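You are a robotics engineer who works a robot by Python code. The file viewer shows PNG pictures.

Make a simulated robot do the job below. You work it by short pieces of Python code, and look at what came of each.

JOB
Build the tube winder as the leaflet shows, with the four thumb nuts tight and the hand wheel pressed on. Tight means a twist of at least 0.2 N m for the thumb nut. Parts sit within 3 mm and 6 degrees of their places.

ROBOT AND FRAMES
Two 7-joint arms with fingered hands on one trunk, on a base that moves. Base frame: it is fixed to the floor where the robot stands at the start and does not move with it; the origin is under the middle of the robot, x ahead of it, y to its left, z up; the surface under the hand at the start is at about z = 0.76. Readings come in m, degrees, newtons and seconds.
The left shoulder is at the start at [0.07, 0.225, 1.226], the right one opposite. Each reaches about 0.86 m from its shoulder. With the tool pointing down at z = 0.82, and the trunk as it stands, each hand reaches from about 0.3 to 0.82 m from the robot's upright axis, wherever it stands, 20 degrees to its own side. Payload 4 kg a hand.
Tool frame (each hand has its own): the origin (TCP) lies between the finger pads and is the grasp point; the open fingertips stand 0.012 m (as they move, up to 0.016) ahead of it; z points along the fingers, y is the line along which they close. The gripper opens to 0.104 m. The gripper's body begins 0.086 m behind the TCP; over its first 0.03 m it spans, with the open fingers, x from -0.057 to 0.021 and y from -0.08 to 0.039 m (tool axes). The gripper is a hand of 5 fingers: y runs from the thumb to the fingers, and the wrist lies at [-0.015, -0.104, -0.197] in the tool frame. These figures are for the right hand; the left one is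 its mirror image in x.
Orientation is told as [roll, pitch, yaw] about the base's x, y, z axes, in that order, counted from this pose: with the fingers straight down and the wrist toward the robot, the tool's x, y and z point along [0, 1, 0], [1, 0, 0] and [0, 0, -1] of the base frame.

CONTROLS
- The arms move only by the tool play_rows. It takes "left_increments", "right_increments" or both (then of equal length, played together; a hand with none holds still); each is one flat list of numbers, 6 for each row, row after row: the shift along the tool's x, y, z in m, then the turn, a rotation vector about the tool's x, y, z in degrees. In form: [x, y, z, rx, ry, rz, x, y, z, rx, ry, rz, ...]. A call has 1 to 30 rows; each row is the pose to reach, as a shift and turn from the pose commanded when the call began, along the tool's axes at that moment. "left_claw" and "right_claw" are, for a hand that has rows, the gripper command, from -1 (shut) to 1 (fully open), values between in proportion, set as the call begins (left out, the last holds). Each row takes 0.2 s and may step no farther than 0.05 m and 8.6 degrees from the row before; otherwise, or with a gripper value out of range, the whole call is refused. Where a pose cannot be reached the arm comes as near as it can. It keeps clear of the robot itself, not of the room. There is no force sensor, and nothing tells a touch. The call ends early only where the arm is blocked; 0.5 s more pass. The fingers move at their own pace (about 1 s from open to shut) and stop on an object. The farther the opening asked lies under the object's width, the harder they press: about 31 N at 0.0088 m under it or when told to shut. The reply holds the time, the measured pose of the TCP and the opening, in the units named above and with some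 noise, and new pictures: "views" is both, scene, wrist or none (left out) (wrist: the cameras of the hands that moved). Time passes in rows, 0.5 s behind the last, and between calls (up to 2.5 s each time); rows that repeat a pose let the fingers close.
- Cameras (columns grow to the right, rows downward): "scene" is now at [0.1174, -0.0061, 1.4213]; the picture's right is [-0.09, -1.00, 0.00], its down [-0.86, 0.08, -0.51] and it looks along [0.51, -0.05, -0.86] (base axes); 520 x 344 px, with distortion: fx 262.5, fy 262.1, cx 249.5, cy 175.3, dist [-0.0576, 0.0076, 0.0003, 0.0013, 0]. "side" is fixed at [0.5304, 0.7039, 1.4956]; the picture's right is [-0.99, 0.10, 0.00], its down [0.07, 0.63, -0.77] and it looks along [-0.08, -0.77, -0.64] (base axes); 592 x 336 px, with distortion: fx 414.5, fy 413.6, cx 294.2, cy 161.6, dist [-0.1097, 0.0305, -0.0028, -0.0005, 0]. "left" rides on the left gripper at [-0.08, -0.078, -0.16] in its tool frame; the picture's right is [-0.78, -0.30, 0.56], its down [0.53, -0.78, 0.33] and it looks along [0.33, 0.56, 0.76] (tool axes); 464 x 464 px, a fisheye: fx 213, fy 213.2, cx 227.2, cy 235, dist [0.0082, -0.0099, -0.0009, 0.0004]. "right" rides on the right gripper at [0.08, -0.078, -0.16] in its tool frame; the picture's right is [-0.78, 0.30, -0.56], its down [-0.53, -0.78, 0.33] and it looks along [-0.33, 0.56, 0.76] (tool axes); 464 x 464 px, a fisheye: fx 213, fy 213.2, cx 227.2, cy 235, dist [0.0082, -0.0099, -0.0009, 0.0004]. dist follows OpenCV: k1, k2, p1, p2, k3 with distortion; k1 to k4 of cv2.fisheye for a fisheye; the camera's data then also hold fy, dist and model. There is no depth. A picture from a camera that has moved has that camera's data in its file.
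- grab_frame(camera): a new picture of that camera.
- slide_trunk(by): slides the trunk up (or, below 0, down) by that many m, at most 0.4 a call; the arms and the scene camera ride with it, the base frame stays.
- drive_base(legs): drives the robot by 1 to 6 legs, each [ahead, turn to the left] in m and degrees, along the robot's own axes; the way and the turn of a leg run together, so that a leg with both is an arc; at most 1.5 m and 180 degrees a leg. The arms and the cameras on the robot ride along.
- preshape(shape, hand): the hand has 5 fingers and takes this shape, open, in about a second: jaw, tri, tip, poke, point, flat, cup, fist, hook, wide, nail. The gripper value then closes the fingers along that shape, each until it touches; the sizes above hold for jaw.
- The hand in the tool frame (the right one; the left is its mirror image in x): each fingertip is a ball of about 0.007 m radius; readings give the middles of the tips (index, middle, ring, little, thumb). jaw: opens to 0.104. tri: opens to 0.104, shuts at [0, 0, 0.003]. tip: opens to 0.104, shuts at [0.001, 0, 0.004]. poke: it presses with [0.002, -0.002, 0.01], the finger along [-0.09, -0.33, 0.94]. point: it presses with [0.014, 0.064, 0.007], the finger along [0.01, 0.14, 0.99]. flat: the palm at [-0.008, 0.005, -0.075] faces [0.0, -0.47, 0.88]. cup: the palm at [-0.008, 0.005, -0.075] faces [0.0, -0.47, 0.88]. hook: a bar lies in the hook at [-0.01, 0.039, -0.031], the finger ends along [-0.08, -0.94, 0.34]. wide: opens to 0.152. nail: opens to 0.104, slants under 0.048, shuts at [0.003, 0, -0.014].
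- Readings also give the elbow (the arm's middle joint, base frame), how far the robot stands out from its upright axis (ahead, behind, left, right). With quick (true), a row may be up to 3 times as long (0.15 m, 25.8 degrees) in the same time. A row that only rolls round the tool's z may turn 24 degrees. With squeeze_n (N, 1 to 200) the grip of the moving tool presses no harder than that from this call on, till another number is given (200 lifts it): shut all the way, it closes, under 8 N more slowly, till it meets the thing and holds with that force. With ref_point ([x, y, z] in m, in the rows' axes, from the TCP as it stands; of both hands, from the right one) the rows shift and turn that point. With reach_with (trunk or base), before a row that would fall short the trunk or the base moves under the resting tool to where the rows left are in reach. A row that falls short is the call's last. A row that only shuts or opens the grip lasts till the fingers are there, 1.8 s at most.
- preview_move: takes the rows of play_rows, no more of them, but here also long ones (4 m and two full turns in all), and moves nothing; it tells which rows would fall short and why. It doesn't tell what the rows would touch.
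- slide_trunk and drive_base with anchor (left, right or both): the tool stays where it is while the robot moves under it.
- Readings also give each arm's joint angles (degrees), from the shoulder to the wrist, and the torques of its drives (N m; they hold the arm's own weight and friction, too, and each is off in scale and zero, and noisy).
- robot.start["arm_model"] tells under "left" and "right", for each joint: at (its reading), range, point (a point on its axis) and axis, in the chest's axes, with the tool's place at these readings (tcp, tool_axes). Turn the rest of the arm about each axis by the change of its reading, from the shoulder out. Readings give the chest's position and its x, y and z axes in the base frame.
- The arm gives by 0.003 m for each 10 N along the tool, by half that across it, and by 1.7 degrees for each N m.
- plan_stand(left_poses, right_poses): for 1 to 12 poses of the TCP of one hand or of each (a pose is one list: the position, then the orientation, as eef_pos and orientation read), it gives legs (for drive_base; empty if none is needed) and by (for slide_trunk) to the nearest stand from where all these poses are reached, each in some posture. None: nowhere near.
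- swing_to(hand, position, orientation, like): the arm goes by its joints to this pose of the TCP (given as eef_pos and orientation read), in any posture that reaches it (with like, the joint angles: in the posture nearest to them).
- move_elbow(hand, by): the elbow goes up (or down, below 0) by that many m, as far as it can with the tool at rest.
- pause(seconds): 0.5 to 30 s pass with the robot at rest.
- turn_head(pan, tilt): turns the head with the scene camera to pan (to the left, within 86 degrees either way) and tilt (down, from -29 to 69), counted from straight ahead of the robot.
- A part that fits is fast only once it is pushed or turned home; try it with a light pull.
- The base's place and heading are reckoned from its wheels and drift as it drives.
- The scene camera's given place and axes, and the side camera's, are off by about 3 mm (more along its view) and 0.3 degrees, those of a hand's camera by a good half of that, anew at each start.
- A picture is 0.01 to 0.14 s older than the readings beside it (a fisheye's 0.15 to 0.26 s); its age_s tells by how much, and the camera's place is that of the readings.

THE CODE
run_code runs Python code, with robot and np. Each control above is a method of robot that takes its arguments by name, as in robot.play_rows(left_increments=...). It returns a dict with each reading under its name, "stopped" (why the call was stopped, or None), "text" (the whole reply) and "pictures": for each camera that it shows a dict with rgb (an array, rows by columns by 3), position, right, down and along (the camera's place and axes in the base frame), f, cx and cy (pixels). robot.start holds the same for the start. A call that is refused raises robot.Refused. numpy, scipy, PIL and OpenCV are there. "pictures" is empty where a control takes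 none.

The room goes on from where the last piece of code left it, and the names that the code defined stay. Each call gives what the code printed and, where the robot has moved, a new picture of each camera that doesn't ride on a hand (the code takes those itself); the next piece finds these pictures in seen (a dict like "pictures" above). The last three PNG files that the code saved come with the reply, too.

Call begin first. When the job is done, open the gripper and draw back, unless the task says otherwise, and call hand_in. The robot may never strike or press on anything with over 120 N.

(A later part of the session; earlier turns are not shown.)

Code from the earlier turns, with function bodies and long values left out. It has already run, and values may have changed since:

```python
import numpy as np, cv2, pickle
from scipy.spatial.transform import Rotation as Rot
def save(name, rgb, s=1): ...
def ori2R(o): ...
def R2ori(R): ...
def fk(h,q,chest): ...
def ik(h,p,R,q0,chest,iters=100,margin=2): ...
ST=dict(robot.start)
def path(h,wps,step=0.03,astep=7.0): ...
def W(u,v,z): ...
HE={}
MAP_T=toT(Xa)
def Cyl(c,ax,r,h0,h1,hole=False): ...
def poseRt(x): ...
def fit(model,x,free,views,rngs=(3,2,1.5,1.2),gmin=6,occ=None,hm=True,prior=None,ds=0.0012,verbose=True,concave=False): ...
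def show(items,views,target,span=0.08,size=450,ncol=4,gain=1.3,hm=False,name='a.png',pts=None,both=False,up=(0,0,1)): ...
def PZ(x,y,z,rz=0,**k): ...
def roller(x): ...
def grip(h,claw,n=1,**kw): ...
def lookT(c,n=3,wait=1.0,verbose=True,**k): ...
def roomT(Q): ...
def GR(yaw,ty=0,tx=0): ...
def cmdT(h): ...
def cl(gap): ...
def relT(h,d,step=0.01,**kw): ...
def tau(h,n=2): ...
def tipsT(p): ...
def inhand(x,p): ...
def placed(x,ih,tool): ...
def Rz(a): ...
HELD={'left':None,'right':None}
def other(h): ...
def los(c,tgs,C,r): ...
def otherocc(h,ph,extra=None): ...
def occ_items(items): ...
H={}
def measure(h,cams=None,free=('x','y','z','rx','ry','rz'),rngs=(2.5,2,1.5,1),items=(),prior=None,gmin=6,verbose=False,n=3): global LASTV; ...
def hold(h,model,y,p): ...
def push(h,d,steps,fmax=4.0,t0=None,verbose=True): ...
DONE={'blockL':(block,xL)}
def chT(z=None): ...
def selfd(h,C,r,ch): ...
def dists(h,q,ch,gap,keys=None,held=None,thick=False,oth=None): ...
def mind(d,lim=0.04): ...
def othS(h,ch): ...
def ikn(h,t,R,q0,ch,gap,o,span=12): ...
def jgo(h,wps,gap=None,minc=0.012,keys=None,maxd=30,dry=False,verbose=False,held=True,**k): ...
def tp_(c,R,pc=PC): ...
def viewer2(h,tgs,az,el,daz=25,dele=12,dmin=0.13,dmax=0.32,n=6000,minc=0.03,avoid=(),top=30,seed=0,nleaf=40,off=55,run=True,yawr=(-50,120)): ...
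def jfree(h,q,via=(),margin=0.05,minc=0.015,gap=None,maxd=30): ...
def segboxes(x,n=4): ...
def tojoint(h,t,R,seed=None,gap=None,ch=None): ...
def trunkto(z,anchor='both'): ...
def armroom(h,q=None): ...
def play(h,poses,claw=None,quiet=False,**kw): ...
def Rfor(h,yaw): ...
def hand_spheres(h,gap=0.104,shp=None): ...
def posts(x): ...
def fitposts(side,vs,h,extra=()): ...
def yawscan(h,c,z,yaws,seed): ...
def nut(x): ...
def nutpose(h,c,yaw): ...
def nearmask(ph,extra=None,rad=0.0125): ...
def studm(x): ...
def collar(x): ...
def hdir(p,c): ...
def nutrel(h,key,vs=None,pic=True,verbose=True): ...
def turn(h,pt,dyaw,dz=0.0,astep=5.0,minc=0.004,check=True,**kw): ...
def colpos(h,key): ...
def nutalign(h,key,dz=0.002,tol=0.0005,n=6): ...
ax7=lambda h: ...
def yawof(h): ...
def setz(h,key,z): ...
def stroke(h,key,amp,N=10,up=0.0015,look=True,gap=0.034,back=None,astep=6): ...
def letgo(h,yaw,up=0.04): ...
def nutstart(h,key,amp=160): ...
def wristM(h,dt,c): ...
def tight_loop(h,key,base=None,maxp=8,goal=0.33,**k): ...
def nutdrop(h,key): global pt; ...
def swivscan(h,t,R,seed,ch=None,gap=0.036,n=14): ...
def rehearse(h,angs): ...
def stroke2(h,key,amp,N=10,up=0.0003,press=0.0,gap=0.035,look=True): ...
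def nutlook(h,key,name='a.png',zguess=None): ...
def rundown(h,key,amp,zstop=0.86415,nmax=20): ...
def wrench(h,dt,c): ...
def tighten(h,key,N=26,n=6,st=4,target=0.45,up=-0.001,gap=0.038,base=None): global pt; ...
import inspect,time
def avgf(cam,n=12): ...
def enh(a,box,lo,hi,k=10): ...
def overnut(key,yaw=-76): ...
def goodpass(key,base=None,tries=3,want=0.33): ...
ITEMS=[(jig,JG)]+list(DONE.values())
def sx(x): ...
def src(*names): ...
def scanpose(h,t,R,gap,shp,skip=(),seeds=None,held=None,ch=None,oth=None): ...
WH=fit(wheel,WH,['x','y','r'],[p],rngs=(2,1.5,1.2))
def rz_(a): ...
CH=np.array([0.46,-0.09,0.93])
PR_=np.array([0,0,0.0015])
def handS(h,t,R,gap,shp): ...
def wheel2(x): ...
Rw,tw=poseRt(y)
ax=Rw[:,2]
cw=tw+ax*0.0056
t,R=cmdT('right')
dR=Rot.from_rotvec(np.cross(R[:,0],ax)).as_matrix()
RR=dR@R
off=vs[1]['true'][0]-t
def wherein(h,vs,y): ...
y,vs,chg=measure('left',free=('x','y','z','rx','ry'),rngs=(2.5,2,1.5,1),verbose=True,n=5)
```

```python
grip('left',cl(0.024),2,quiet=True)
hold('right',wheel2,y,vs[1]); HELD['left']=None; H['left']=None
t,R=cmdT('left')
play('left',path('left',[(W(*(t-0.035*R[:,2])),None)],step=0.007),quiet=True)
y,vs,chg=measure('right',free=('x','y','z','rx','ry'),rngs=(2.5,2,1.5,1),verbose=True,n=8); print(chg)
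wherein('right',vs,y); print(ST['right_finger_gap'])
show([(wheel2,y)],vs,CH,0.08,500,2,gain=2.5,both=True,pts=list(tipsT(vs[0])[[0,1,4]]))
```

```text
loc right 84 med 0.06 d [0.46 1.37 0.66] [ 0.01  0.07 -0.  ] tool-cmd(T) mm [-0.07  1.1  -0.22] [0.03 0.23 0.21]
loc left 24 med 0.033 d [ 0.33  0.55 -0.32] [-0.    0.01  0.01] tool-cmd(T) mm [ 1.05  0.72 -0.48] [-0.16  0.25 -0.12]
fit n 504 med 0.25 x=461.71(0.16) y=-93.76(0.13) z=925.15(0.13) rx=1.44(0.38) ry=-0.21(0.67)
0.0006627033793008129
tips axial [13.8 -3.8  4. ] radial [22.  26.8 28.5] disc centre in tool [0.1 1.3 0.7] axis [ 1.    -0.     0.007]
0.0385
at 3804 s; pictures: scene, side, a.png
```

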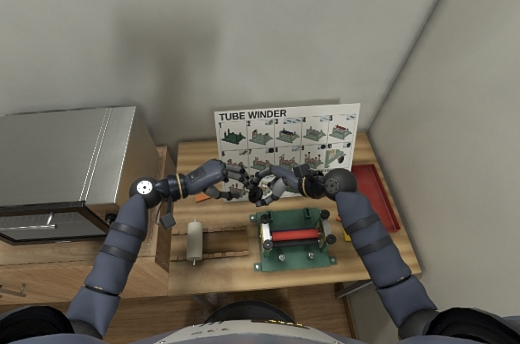

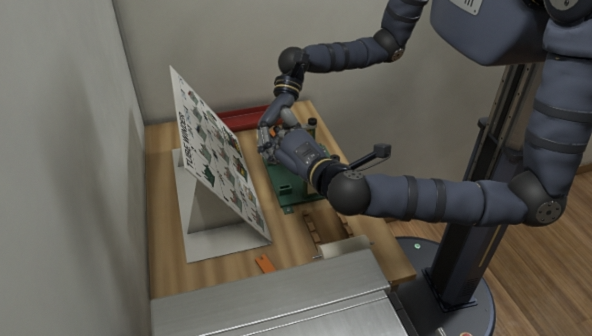

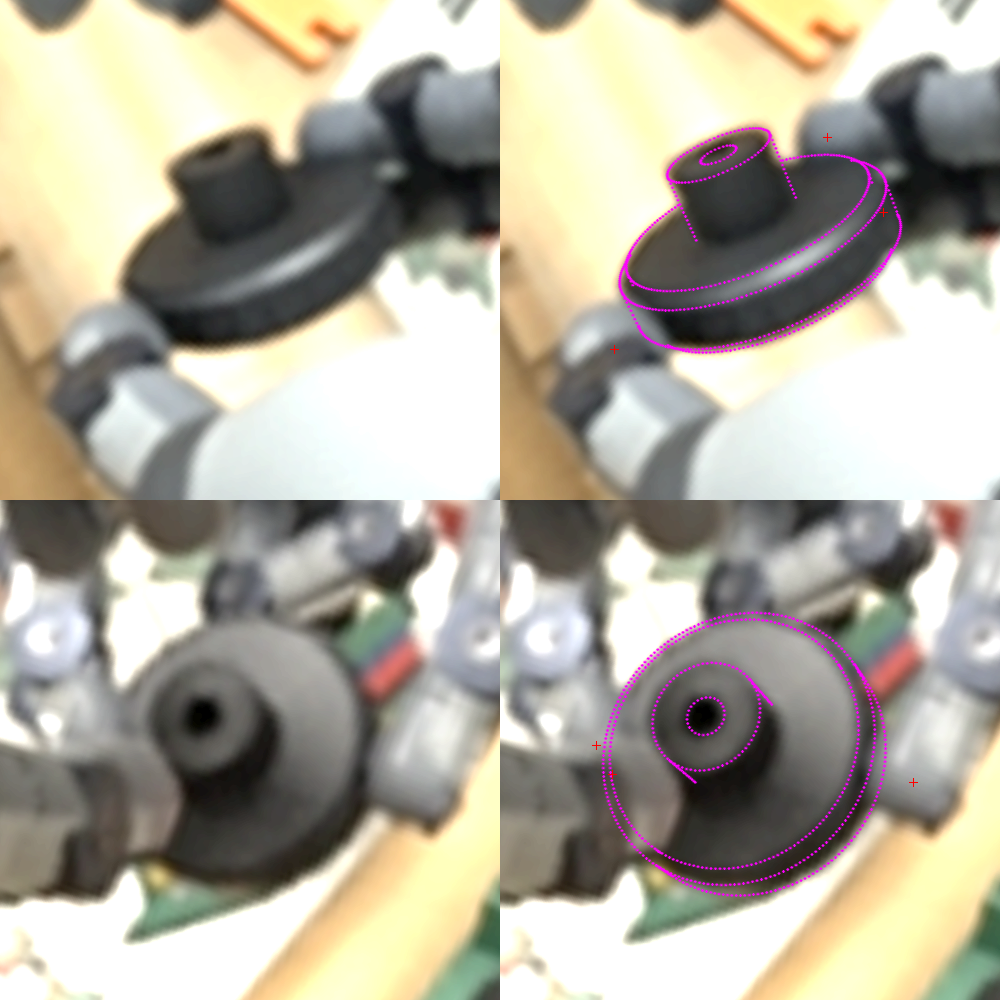

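```python
t,R=cmdT('left'); jgo('left',[(t+[-0.02,0.07,0.03],R)],minc=0.015)
ih=H['right'][2]; print(np.round(ih[0]*1000,1),np.round(ih[1][:,2],3))
BK=dict(DONE['black'][1]); Rb,tb=poseRt(BK); print(np.round(Rb,3))
JA=np.array([0,1.,0]); JE=np.array([0.3650,-0.3207,0.8026])
def wheelpose(gapv,tx=-5,JE=None,JA=None):
    "tool pose that puts the hub face gapv off the journal end"
    JE=globals()['JE'] if JE is None else JE; JA=globals()['JA'] if JA is None else JA
    ih=H['right'][2]; R=GR(0,0,tx); a=R@ih[1][:,2]; R=Rot.from_rotvec(np.cross(a,JA)).as_matrix()@R
    return JE-JA*gapv-R@(ih[0]+ih[1]@[0,0,WH['hh']]),R
t1,R1=wheelpose(0.015)
Q=jgo('right',[(np.array([0.44,-0.22,0.97]),GR(0,25,0)),(np.array([0.39,-0.35,0.94]),R1),(t1+[0,-0.005,0.05],R1),(t1,R1)],dry=True)
t2,R2=wheelpose(-0.012); b=scanpose('right',t2,R2,0.038,'tri',skip=('black',),seeds=[Q[-1]],held=HELD['right']); print(b)
swivscan('right',t1,R1,Q[-1])
```

```text
path clearance mm {'oven': (27, 3), 'self': (29, 3), 'arm': (30, 0)}
  end q [ -2.  -5.  17. 106.  76. -91. -60.] elbow [0.109 0.159 1.019] ik 0.0
  dt 1.0 chest 1.3504 elbow mm 68 err [-0.7 -1.2 -0.1] {}
  dt 0.8 chest 1.3505 elbow mm 93 err [-0.5  0.2 -0.4] {}
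left at [0.439 0.017 0.997] [-22.9 -39.9 -56.6] q [-5.4, 12.1, 3.1, 105.7, 88.3, -72.7, -57.6] chest 1.3505 {'oven': 27}
[-5.5  1.3  0.7] [ 1.    -0.     0.007]
[[-0.001  1.    -0.   ]
 [-1.    -0.001  0.003]
 [ 0.003  0.     1.   ]]
path clearance mm {'table': (19, 22), 'jig': (39, 22), 'plate': (14, 22), 'black': (15, 22)}
  end q [-26.  25.  -5. 107.  14. -36.  11.] elbow [-0.056 -0.398  1.073] ik 0.0002
(np.float64(0.022610552805021236), array([-25.9502,  21.1446,  -5.849 , 108.4915,   9.0365, -38.1681,  11.5386]), {'table': 19, 'jig': 13, 'plate': 25}, 36)
(q3, room, self) [(-91, -46, 219), (-82, -44, 219), (-74, -41, 218), (-65, -37, 216), (-57, -32, 213), (-49, -24, 209), (-42, -15, 203), (-35, -3, 196), (-29, 11, 188), (-23, 28, 178), (-18, 46, 166), (-13, 67, 153), (-9, 90, 138), (-4, 116, 123), (0, 143, 106), (4, 153, 88), (8, 151, 68), (13, 149, 49), (18, 146, 29), (23, 144, 10), (29, 141, -8), (33, 139, -20), (34, 139, -21)]
at 3806 s; pictures: scene, side
```

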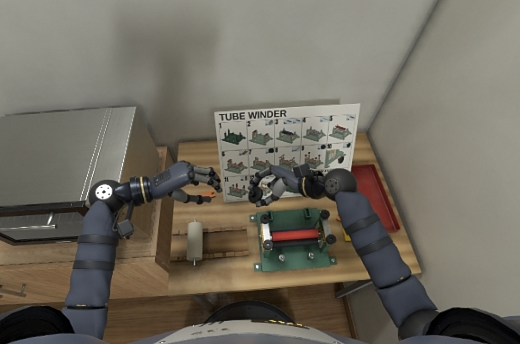

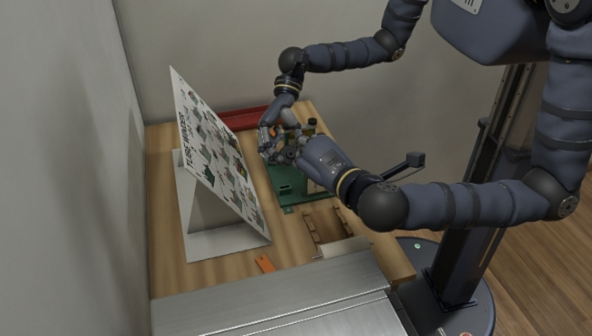

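```python
jgo('right',[(np.array([0.44,-0.22,0.97]),GR(0,25,0)),(np.array([0.39,-0.35,0.94]),R1),(t1+[0,-0.005,0.05],R1),(t1,R1)],maxd=18)
y,vs,chg=measure('right',cams=['right'],free=('x','y','z','rx','rz'),rngs=(2.5,2,1.5,1),verbose=True,n=8,prior={'x':0.001,'y':0.001,'z':0.0005,'rx':1,'ry':1,'rz':1}); print(chg,ST['right_finger_gap'])
show([(wheel2,y),(roller,BK)],vs,JE,0.08,600,2,gain=1.8,both=True)
q=viewer2('left',[JE+[0,0.012,0],JE+[0,-0.02,0]],165,12,daz=25,dele=10,dmin=0.10,dmax=0.22,n=20000,minc=0.025,run=False,nleaf=25,yawr=(-50,120))
```

```text
path clearance mm {'table': (19, 22), 'jig': (39, 22), 'plate': (14, 22), 'black': (15, 22)}
  end q [-26.  25.  -5. 107.  14. -36.  11.] elbow [-0.056 -0.398  1.073] ik 0.0002
right at [ 0.364 -0.353  0.803] [ 0.4 -5.  -0. ] q [-26.3, 26.0, -5.1, 107.5, 13.2, -36.2, 12.2] chest 1.3494 {'table': 19, 'plate': 14, 'black': 14}
loc right 114 med 0.039 d [-1.09  0.87  0.1 ] [0.03 0.07 0.07] tool-cmd(T) mm [0.18 1.06 0.66] [-0.09 -0.01  0.17]
fit n 214 med 0.24 x=365.01(0.36) y=-356.73(0.24) z=803.22(0.44) rx=0.34(0.42) rz=-0.33(0.64)
0.0007362526977646697 0.0377
no viewer 63
at 3812 s; pictures: scene, side, a.png
```

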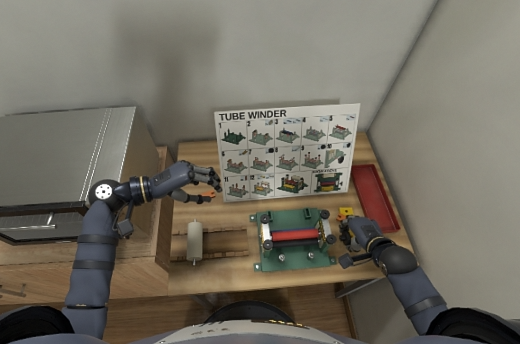

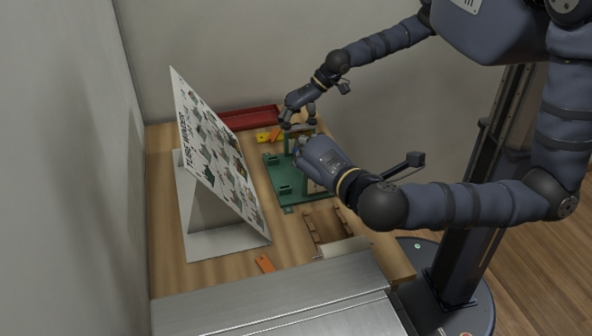

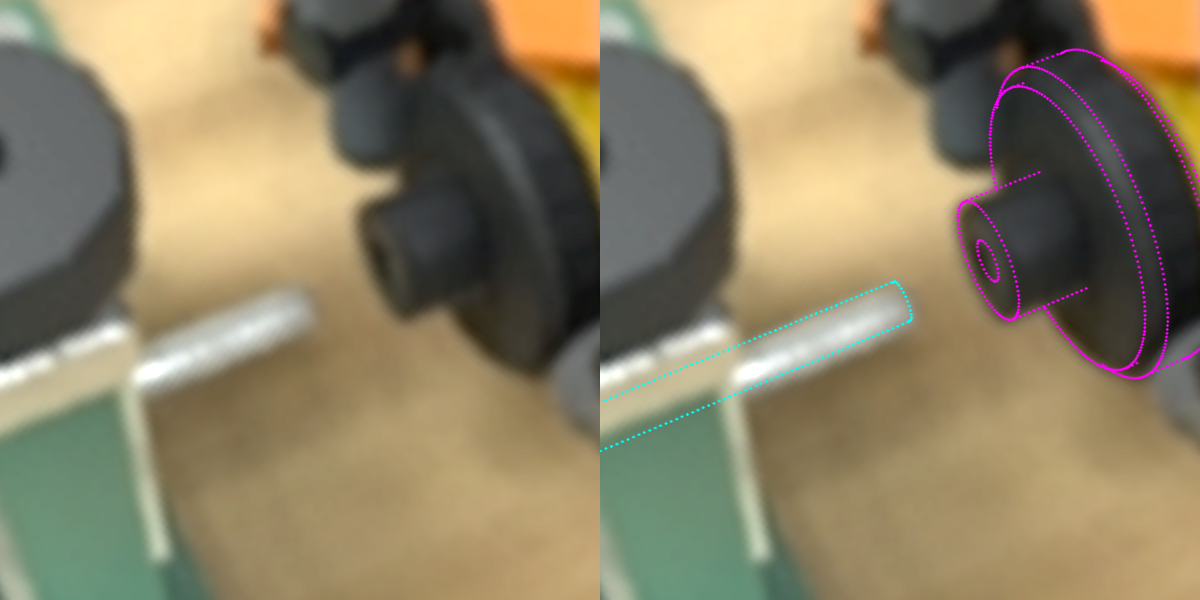

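```python
def viewer3(h,tgs,az,el,daz=25,dele=12,dmin=0.13,dmax=0.32,n=6000,minc=0.03,avoid=(),top=60,seed=0,nleaf=25,off=58,yawr=(-50,130),seeds=None,items=None,nout=3):
    rs=np.random.RandomState(seed); tgs=np.atleast_2d(np.array(tgs,float)); tg=tgs.mean(0); ch=chT(); o=other(h); gap=ST[h+'_finger_gap']
    C2,r2=othS(h,ch); C3,r3=C2.copy(),r2.copy()
    for (pp,RR) in list(avoid)+[cmdT(o)]:
        S2=hand_spheres(o,max(ST[o+'_finger_gap'],0.02)+0.02); C3=np.vstack([C3,S2[:,:3]@RR.T+pp]); r3=np.r_[r3,S2[:,3]]
        if HELD[o] is not None: Hh=HELD[o][::4]; C3=np.vstack([C3,Hh@RR.T+pp]); r3=np.r_[r3,np.zeros(len(Hh))]
    if avoid:
        pp,RR=avoid[-1]; S2=hand_spheres(o,ST[o+'_finger_gap']); C2=np.vstack([S2[:,:3]@RR.T+pp,C2[-14:]]); r2=np.r_[S2[:,3],r2[-14:]]
    S=hand_spheres(h,gap); oc,Cc=HE[h]; cands=[]; sg=1 if h=='right' else -1; occf=occ_items(items) if items else None
    for i in range(n):
        a=np.radians(az+rs.uniform(-daz,daz)); e=np.radians(el+rs.uniform(-dele,dele)); d=rs.uniform(dmin,dmax)
        dv=np.array([np.cos(a)*np.cos(e),np.sin(a)*np.cos(e),np.sin(e)]); c=tg+d*dv
        R=Rz(sg*rs.uniform(*yawr))@ori2R([rs.uniform(-60,60),rs.uniform(-90,15),0])
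        dirs=(tgs-c)/np.linalg.norm(tgs-c,axis=1,keepdims=True)
        if (dirs@R@Cc[2]).min()<np.cos(np.radians(off)): continue
        p=c-R@oc; C=S[:,:3]@R.T+p
        if los(c,tgs,C[:-2],S[:-2,3])<0.008 or los(c,tgs,C2,r2)<0.0: continue
        if min((v-S[:,3]).min() for v in roomT(C).values())<minc-0.005: continue
        if (selfd(h,C,S[:,3],ch)).min()<0.01: continue
        if (np.linalg.norm(C[:,None]-C3[None],axis=2)-S[:,3,None]-r3[None]).min()<minc: continue
        dm=MAP_T-c; vis=((dm/np.linalg.norm(dm,axis=1,keepdims=True))@R@Cc[2]>0.55)
        if vis.sum()<nleaf: continue
        if occf and not occf({'position':c},tgs,None).all(): continue
        cands.append((d,d,p,R,np.degrees(a),np.degrees(e)))
    cands.sort(key=lambda c:c[0]); out=[]; print(len(cands),'candidates')
    for cost,d,p,R,a,e in cands[:top]:
        for s in seeds or ([10,30,-35,105,0,-50,20],[45,0,-90,90,20,-50,40]):
            q,er=ik(h,p,R,s,ch,margin=6)
            if er>1e-3: continue
            for _ in range(3): q,er=ikn(h,p,R,q,ch,gap,(C3,r3))
            dd=dists(h,q,ch,gap,oth=(C3,r3))
            if er>1e-3 or min(v.min() for v in dd.values())<minc-0.006: continue
            print('viewer d',round(d,3),'az',round(a),'el',round(e),'at',np.round(p,3),np.round(R2ori(R)),np.round(q),mind(dd)); out.append(q); break
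        if len(out)>=nout: break
    return out
t0_=time.time()
qs=viewer3('left',[JE+[0,0.010,0],JE+[0,-0.012,0]],160,15,daz=30,dele=14,dmin=0.10,dmax=0.30,n=40000,minc=0.025,avoid=[wheelpose(-0.012),wheelpose(0.005)],top=150,items=[it for it in ITEMS if it is not DONE['black']])
print(time.time()-t0_)
```

```text
714 candidates
viewer d 0.175 az 147 el 22 at [ 0.413 -0.171  0.892] [ 46. -50. -44.] [  5.  -3. -76.  68. -99. -74.  84.] {'jig': 30, 'black': 31, 'self': 19}
viewer d 0.18 az 145 el 18 at [ 0.417 -0.202  0.882] [ 52. -42. -59.] [  7.  -1. -77.  70. -95. -62.  76.] {'jig': 37, 'black': 24, 'self': 25}
viewer d 0.186 az 149 el 25 at [ 0.414 -0.249  0.906] [ 31. -63. -56.] [  15.   -1.  -86.   64. -103.  -63.  111.] {'jig': 21, 'self': 23, 'arm': 38}
25.773112297058105
at 3812 s; pictures: none, as the robot has not moved
```

```python
grip('left',cl(0.01),1,quiet=True)
qa=tojoint('left',*tp_([0.46,-0.04,1.0],GR(-40,-10,-10)),seed=[30,10,-70,100,20,-50,40])
jfree('left',qa)
t,R,_,_=fk('left',qs[1],chT())
qb=tojoint('left',t+[0.02,0.04,0.07],R,seed=qs[1])
jfree('left',qb)
jfree('left',qs[1],minc=0.015)
y,vs,chg=measure('right',free=('x','y','z','rx','rz'),rngs=(2.5,2,1.5,1),verbose=True,n=8,items=ITEMS); print(chg,ST['right_finger_gap'])
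show([(wheel2,y),(roller,BK)],vs,JE+[0,-0.005,0],0.07,600,2,gain=1.8,both=True)
```

```text
left ik 0.0 [ 33.  41. -60. 122.  31. -54.  38.] {}
path clearance mm {'oven': (27, 0)}
left at [ 0.46  -0.039  1.003] [-10. -10. -40.] q [32.3, 40.9, -59.1, 122.1, 31.5, -54.8, 37.0] chest 1.3494 {}
left ik 0.0 [  6.   8. -72.  92. -87. -57.  61.] {}
path clearance mm {}
left at [ 0.437 -0.162  0.952] [ 51.6 -42.2 -58.8] q [6.4, 8.1, -72.4, 91.9, -86.3, -56.8, 60.5] chest 1.349 {}
path clearance mm {'jig': (39, 4), 'black': (28, 4), 'self': (25, 4)}
left at [ 0.417 -0.202  0.882] [ 51.6 -42.2 -58.8] q [7.3, -1.2, -77.0, 69.4, -95.4, -61.9, 75.9] chest 1.3489 {'black': 28, 'self': 25}
loc right 81 med 0.04 d [-1.08  0.77  0.11] [0.03 0.07 0.1 ] tool-cmd(T) mm [0.19 0.81 0.67] [-0.09 -0.01  0.2 ]
loc left 46 med 0.055 d [0.09 1.07 0.86] [-0.06  0.    0.1 ] tool-cmd(T) mm [0.94 0.88 0.28] [-0.07  0.07  0.17]
fit n 459 med 0.44 x=366.37(0.24) y=-357.55(0.18) z=801.12(0.18) rx=1.10(0.38) rz=0.38(0.63)
0.0025628715027282284 0.0371
at 3824 s; pictures: scene, side, a.png
```

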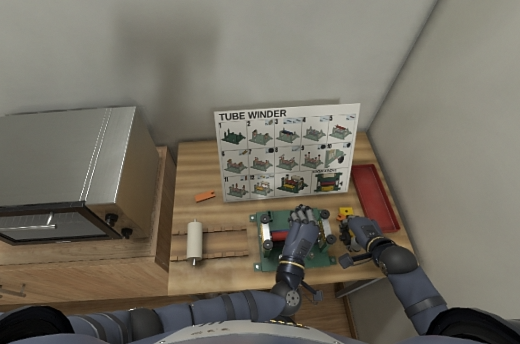

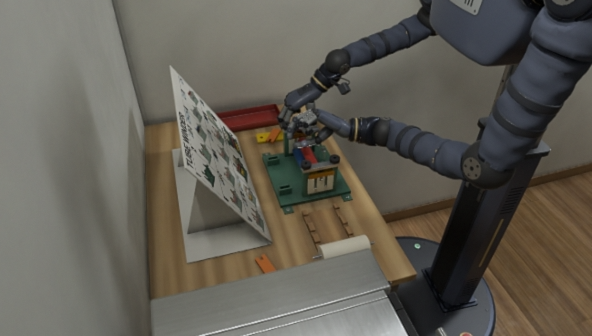

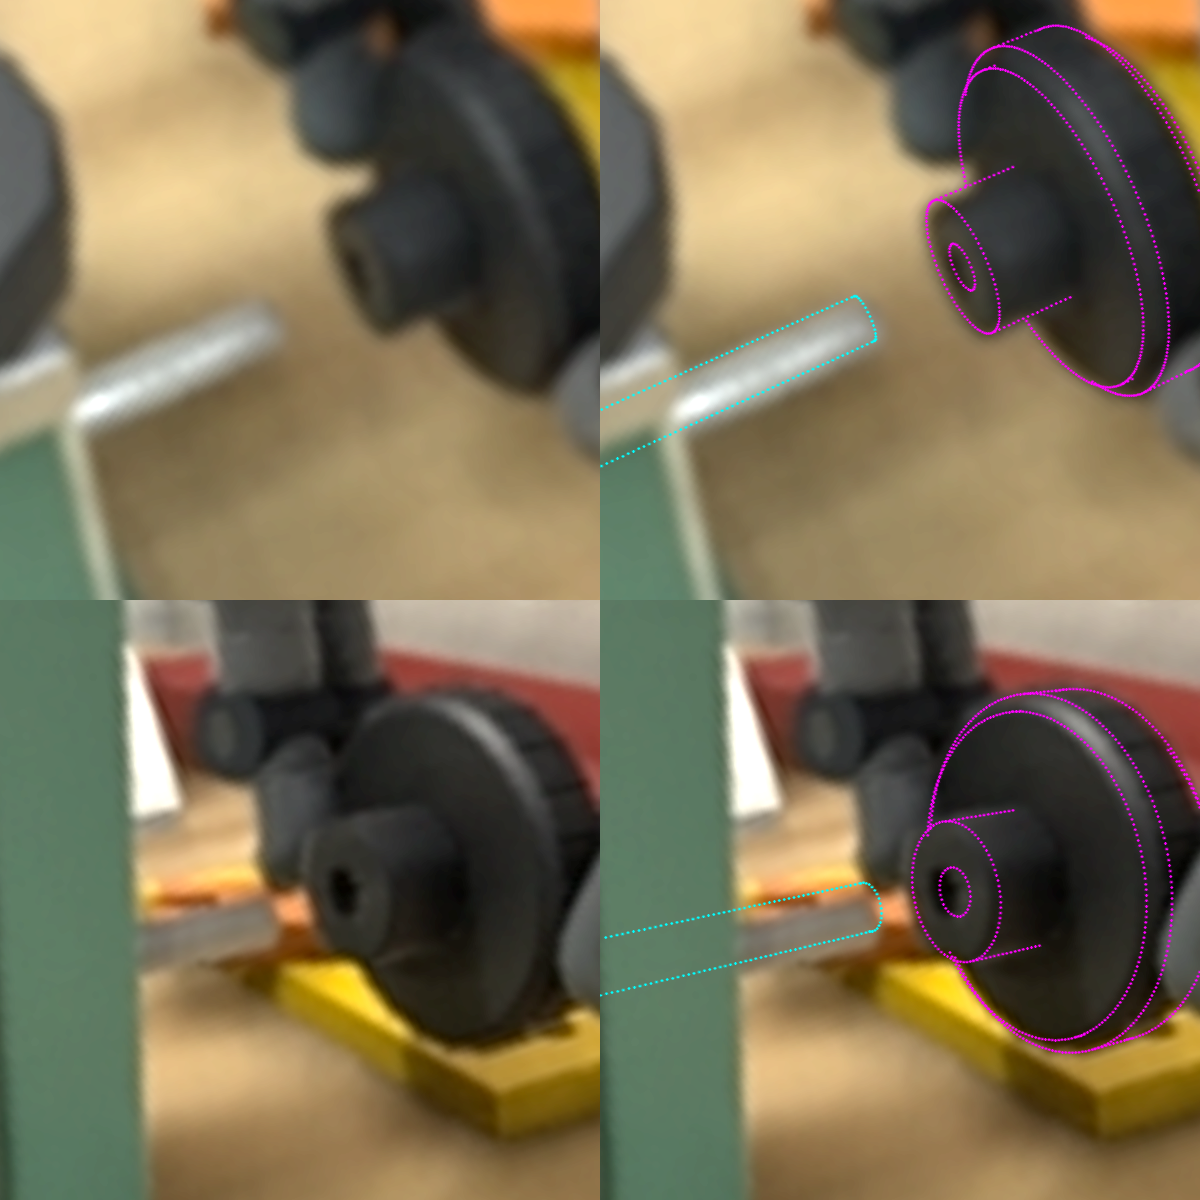

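```python
def jour(x): return [Cyl([0,0,0],1,x['r'],0,0.04)]
JM=PZ(*JE,r=0.0028)
def wheelrel(n=8,showit=True,init=None):
    vs=[lookT('right',n,1.0,False),lookT('left',n,0,False)]
    y0=placed(H['right'][1],H['right'][2],vs[0]['true']); A=[];b=[];tiles=[];gv=[];ang=[]
    its=[it for it in ITEMS if it is not DONE['black']]
    for p in vs:
        k=p['hand']; yy=dict(y0); o=WOFF.get(k,np.zeros(3)); yy['x']+=o[0]; yy['y']+=o[1]; yy['z']+=o[2]
        yy=fit(wheel2,yy,['x','y','z','rx','rz'],[p],rngs=(2.5,2,1.5,1),occ=otherocc('right',vs[0],occ_items(its+[(jour,JOFF.get(k,JM))])),prior={'x':0.001,'y':0.001,'z':0.001,'rx':0.7,'ry':0.7,'rz':0.7},verbose=False)
        WOFF[k]=poseRt(yy)[1]-poseRt(y0)[1]
        j=fit(jour,JOFF.get(k,JM),['x','y','z'],[p],rngs=(2.5,2,1.5,1) if k not in JOFF else (1.5,1),gmin=4,occ=occ_items(its+[(wheel2,yy)]),prior={'x':0.001,'y':0.001,'z':0.001},verbose=False)
        if init or k not in JOFF: JOFF[k]=j
        Rw,tw=poseRt(yy); hub=tw+Rw[:,2]*yy['hh']; je=poseRt(j)[1]
        d=je-p['position']; nn=np.cross(d,[0,1,0]); nn/=np.linalg.norm(nn)
        A.append(nn[[0,2]]); b.append(nn@(je-hub)); gv.append(je[1]-hub[1]); ang.append(np.degrees(nn@Rw[:,2]))
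        if showit: tiles.append(show([(wheel2,yy),(jour,j)],[p],JE+[0,-0.003,0],0.05,550,2,gain=2.0,both=True,name=None))
        print(k,'n',np.round(nn,2),'need',round(b[-1]*1000,2),'gap',round(gv[-1]*1000,1),'axis',np.round(Rw[:,2],3),'journal',np.round(je*1000,1),'woff',np.round(WOFF[k]*1000,1))
    s=np.linalg.solve(A,b); print('need u,z mm',np.round(s*1000,2),'tilt u,z deg',np.round(np.linalg.solve(A,ang),2),'grip',ST['right_finger_gap'])
    if showit: save('a.png',np.vstack(tiles))
    return np.array([s[0],np.mean(gv),s[1]]),vs
WOFF={}; JOFF={}
H['right']=(wheel2,H['right'][1],ih); 
JOFF={'left':PZ(JE[0],JE[1],JE[2]-0.0018,r=0.0028),'right':PZ(JE[0]-0.0008,JE[1],JE[2]-0.0004,r=0.0028)}
d,vs=wheelrel(12,init=True)
```

```text
right n [ 0.86 -0.    0.51] need -0.97 gap 13.6 axis [0.    1.    0.002] journal [ 364.3 -320.6  802.3] woff [-0.2  0.7 -0.2]
left n [ 0.38 -0.    0.93] need -1.12 gap 12.5 axis [-0.005  1.    -0.   ] journal [ 365.  -320.7  800.9] woff [ 0.   1.7 -1.2]
need u,z mm [-0.53 -1.  ] tilt u,z deg [ 0.23 -0.22] grip 0.0371
at 3825 s; pictures: scene, side, a.png
```

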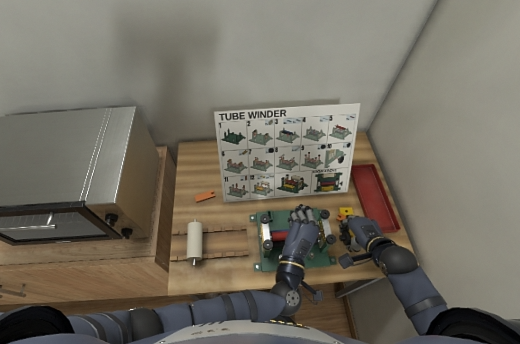

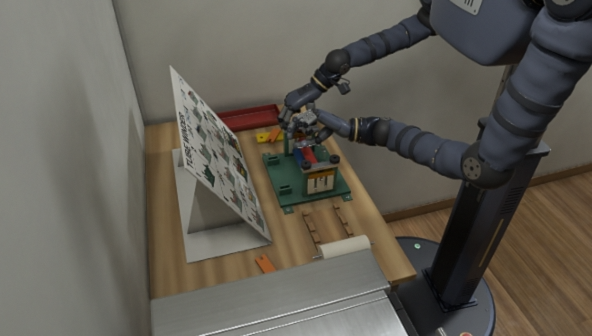

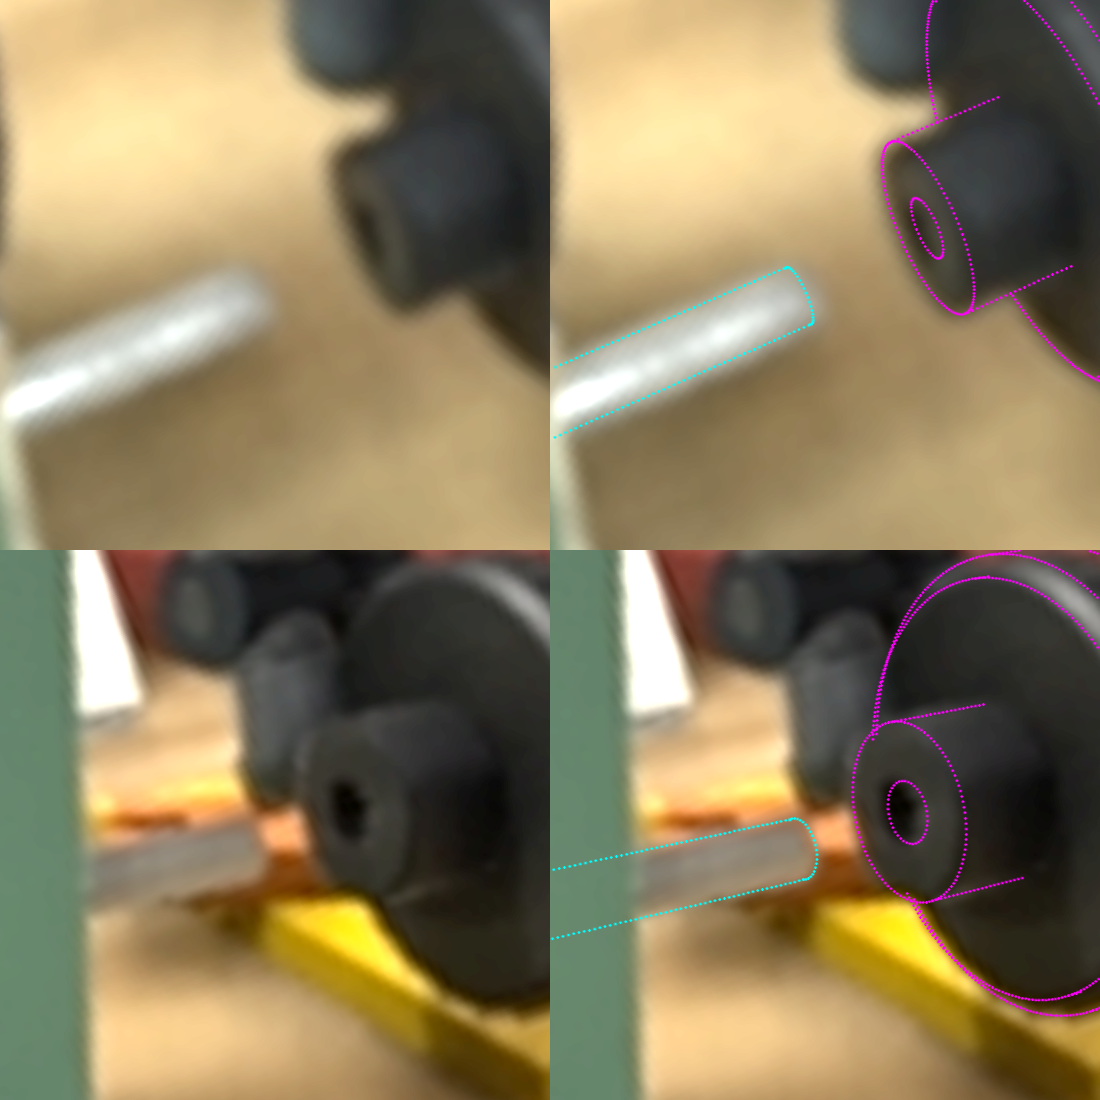

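```python
WH['hh']=0.0234; H['right'][1]['hh']=0.0234
relT('right',[-0.0005,0.0085,-0.0012],step=0.005,minc=-0.002,skip=('black',),quiet=True)
print(ST['right_joint angles'],armroom('right'))
d,vs=wheelrel(12)
```

```text
[-26.5, 24.8, -5.3, 108.1, 11.8, -36.7, 12.3] 0.11833787370398291
right n [ 0.86 -0.    0.52] need 0.01 gap 5.4 axis [0.003 1.    0.002] journal [ 364.  -320.6  802.1] woff [-0.3  0.5 -0.4]
left n [ 0.37 -0.    0.93] need -0.11 gap 3.5 axis [-0.002  1.     0.   ] journal [ 364.9 -321.   801.1] woff [-0.4  2.  -0.8]
need u,z mm [ 0.11 -0.17] tilt u,z deg [ 0.32 -0.15] grip 0.0371
at 3827 s; pictures: scene, side, a.png
```

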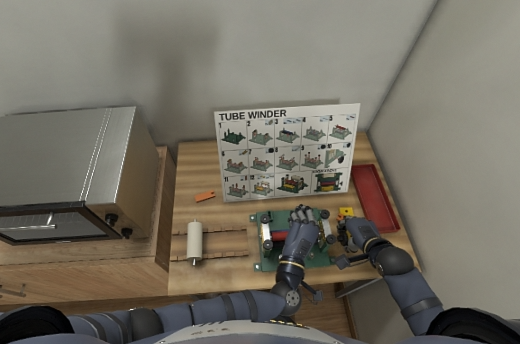

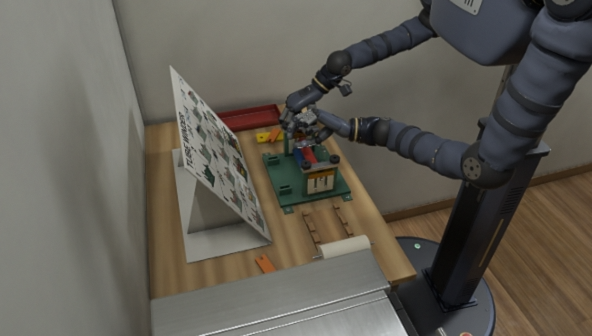

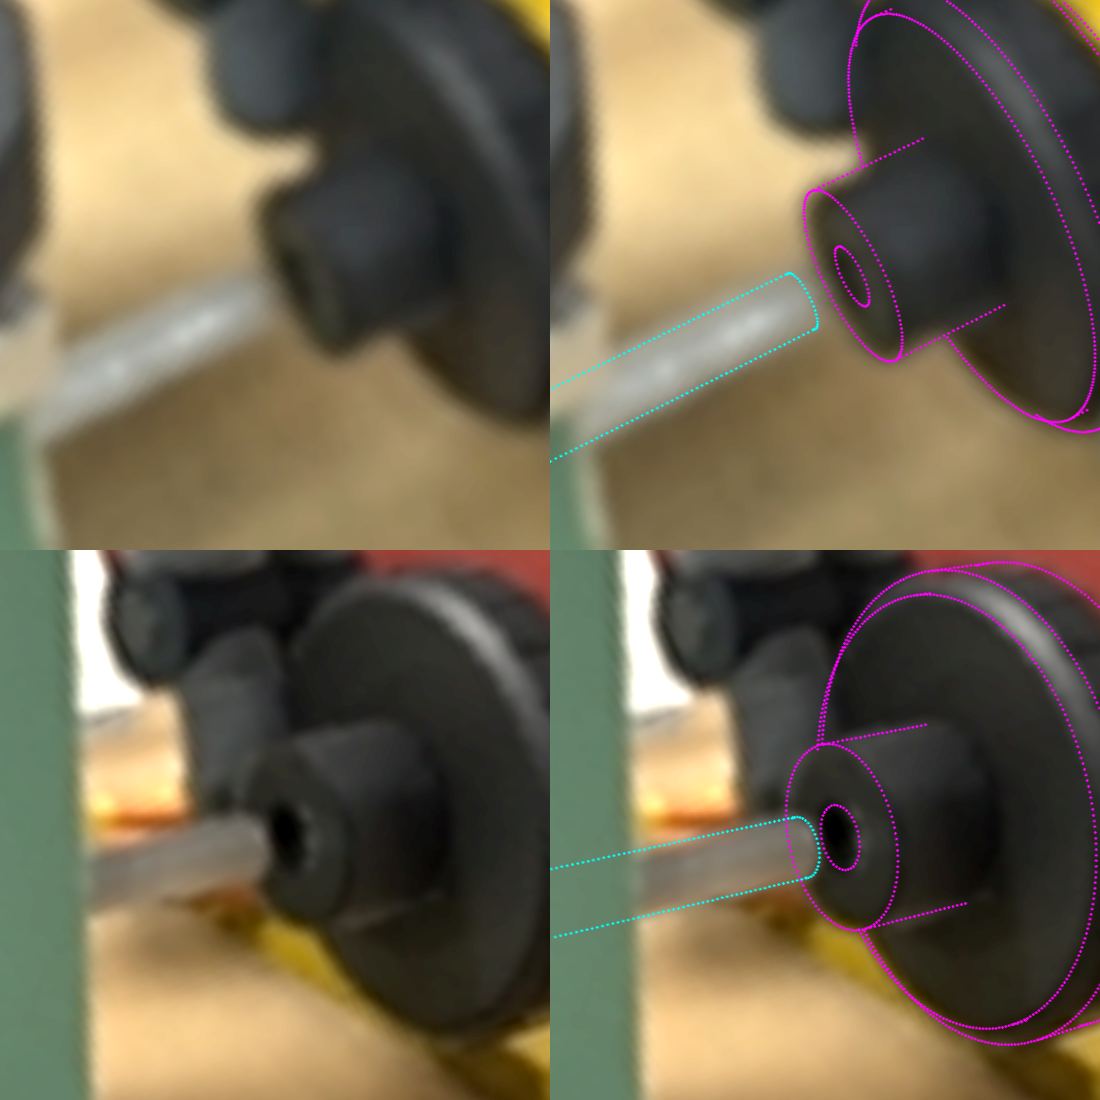

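```python
relT('right',[0,0.002,-0.0003],step=0.005,minc=-0.02,skip=('black',),quiet=True)
T0R=tau('right',3)
ok,tot=push('right',[0,1,0],[0.0015]+[0.001]*7,fmax=3.5,t0=T0R)
d,vs=wheelrel(12)
```

```text
1.5 mm F [ 0.6  0.1 -0.9] lag [ 0.3 -1.6 -0.4] gap 0.038
  2.5 mm F [-0.5  0.2 -0.2] lag [-1.1 -0.1  0.8] gap 0.038
  3.5 mm F [ 0.4  0.3 -1. ] lag [-0.5 -0.1  0.7] gap 0.038
  4.5 mm F [ 0.1 -0.  -0.7] lag [-0.4  0.3  0.8] gap 0.0372
  5.5 mm F [ 0.   0.3 -0.5] lag [-0.7 -0.3 -0.3] gap 0.0372
  6.5 mm F [ 0.4  0.1 -0.4] lag [-0.8 -1.2  0.1] gap 0.0371
  7.5 mm F [ 0.4  0.1 -0.6] lag [0.2 1.3 0.5] gap 0.0382
  8.5 mm F [ 1.1  0.5 -1.5] lag [ 1.1  0.5 -0.3] gap 0.0382
right n [ 0.86 -0.    0.52] need -0.5 gap -5.8 axis [-0.002  1.     0.01 ] journal [ 364.  -320.6  802.1] woff [0.1 0.4 0.1]
left n [ 0.37 -0.    0.93] need 0.14 gap -7.8 axis [-0.007  1.     0.007] journal [ 365.1 -320.7  801.2] woff [-0.6  2.3 -0.3]
need u,z mm [-0.9   0.51] tilt u,z deg [0.09 0.22] grip 0.0382
at 3839 s; pictures: scene, side, a.png
```

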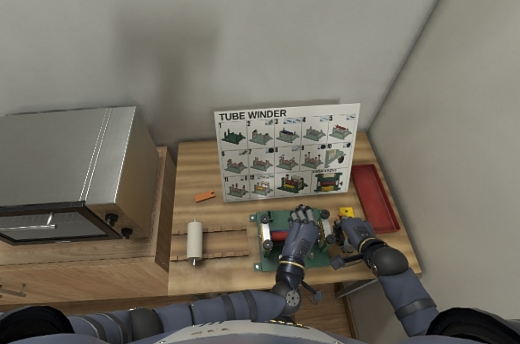

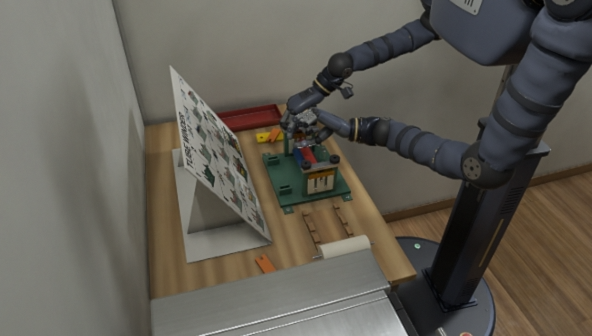

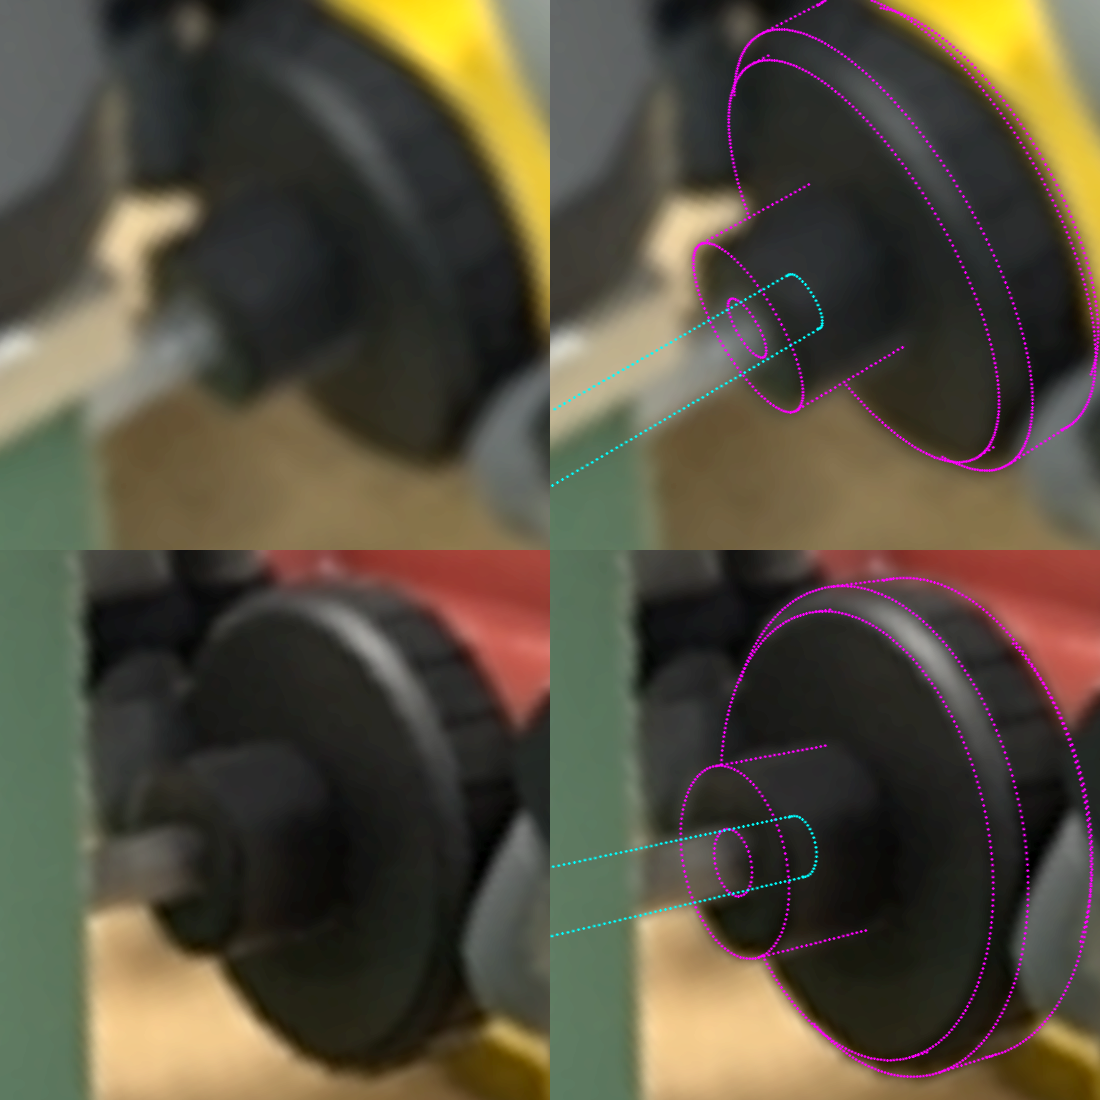

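```python
vsA=vs
ok,tot=push('right',[0,1,0],[0.001]*9,fmax=4.0,t0=T0R)
d,vs=wheelrel(12,showit=False)
save('a.png',np.vstack([np.hstack([show([(roller,BK)],[v[1]],[0.365,-0.275,0.803],0.12,550,1,gain=2.0,name=None) for v in (vsA,vs)]),np.hstack([show([(roller,BK)],[v[0]],[0.365,-0.28,0.803],0.12,550,1,gain=2.0,name=None) for v in (vsA,vs)])]))
```

```text
1.0 mm F [ 0.3  0.6 -0.3] lag [ 0.  -0.2  0.3] gap 0.0382
  2.0 mm F [ 1.6  0.8 -2. ] lag [ 0.4 -0.4 -0. ] gap 0.0382
  3.0 mm F [0.  0.2 0.5] lag [-1.7  0.7 -0.3] gap 0.0382
  4.0 mm F [-0.4 -1.1 -0.1] lag [0.  0.4 0.8] gap 0.038
  5.0 mm F [ 0.8  2.2 -2.8] lag [ 0.9  1.4 -1. ] gap 0.0375
  6.0 mm F [ 0.7  2.8 -1.5] lag [-0.8 -0.  -0.2] gap 0.0372
  7.0 mm F [-0.2  2.3  0. ] lag [ 0.3  0.4 -0.6] gap 0.0384
  8.0 mm F [-0.3  2.5 -0.2] lag [0.3 0.5 1. ] gap 0.0354
  9.0 mm F [ 1.1  4.3 -0.9] lag [ 0.3 -0.7  0.7] gap 0.0354
Traceback (most recent call last):
  File "code378", line 3, in <module>
    d,vs=wheelrel(12,showit=False)
         ~~~~~~~~^^^^^^^^^^^^^^^^^
  File "code375", line 11, in wheelrel
    j=fit(jour,JOFF.get(k,JM),['x','y','z'],[p],rngs=(2.5,2,1.5,1) if k not in JOFF else (1.5,1),gmin=4,occ=occ_items(its+[(wheel2,yy)]),prior={'x':0.001,'y':0.001,'z':0.001},verbose=False)
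ValueError: need at least one array to concatenate
at 3857 s; pictures: scene, side
```

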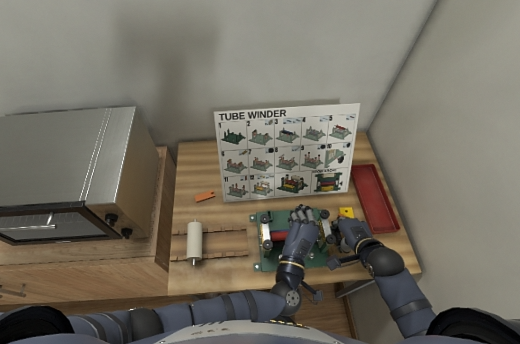

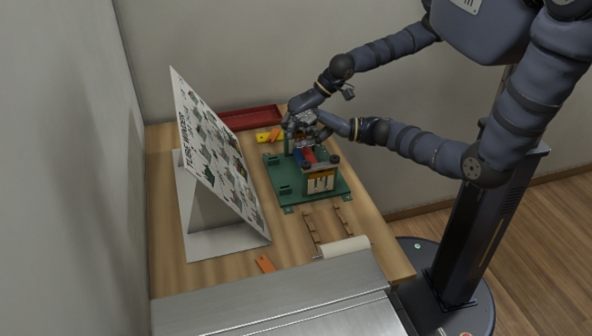

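```python
def wheelnow(n=10,y0=None,cams=('right','left'),span=0.09,showit=True,rng=(3,2,1.5,1)):
    vs=[lookT(c,n,1.0 if i==0 else 0,False) for i,c in enumerate(cams)]; its=[it for it in ITEMS if it is not DONE['black']]; tiles=[]; out=[]
    held=y0 is None
    if held: y0=placed(H['right'][1],H['right'][2],vs[0]['true'])
    for p in vs:
        k=p['hand']; yy=dict(y0); o=WOFF.get(k,np.zeros(3))*held; yy['x']+=o[0]; yy['y']+=o[1]; yy['z']+=o[2]
        oc=otherocc('right',vs[0],occ_items(its)) if cams[0]=='right' else occ_items(its)
        yy=fit(wheel2,yy,['x','y','z','rx','rz'],[p],rngs=rng,occ=oc,prior={'x':0.0007,'y':0.003,'z':0.0007,'rx':1.5,'ry':1.5,'rz':1.5},verbose=False)
        Rw,tw=poseRt(yy); print(k,'hub face',np.round((tw+Rw[:,2]*yy['hh'])*1000,1),'axis',np.round(Rw[:,2],3),'vs held mm',np.round((tw-poseRt(y0)[1]-o)*1000,1)); out.append(yy)
        if showit: tiles.append(show([(wheel2,yy),(roller,BK)],[p],[0.365,-0.295,0.803],span,550,2,gain=2.0,both=True,name=None))
    if showit: save('a.png',np.vstack(tiles))
    return out,vs
ys,vs=wheelnow(span=0.13)
```

```text
right hub face [ 365.8 -307.2  802.3] axis [0.007 1.    0.002] vs held mm [ 0.3 -0.   0.2]
left hub face [ 364.4 -305.1  801.7] axis [ 0.     1.    -0.005] vs held mm [0.5 0.  0.6]
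at 3867 s; pictures: scene, side, a.png
```

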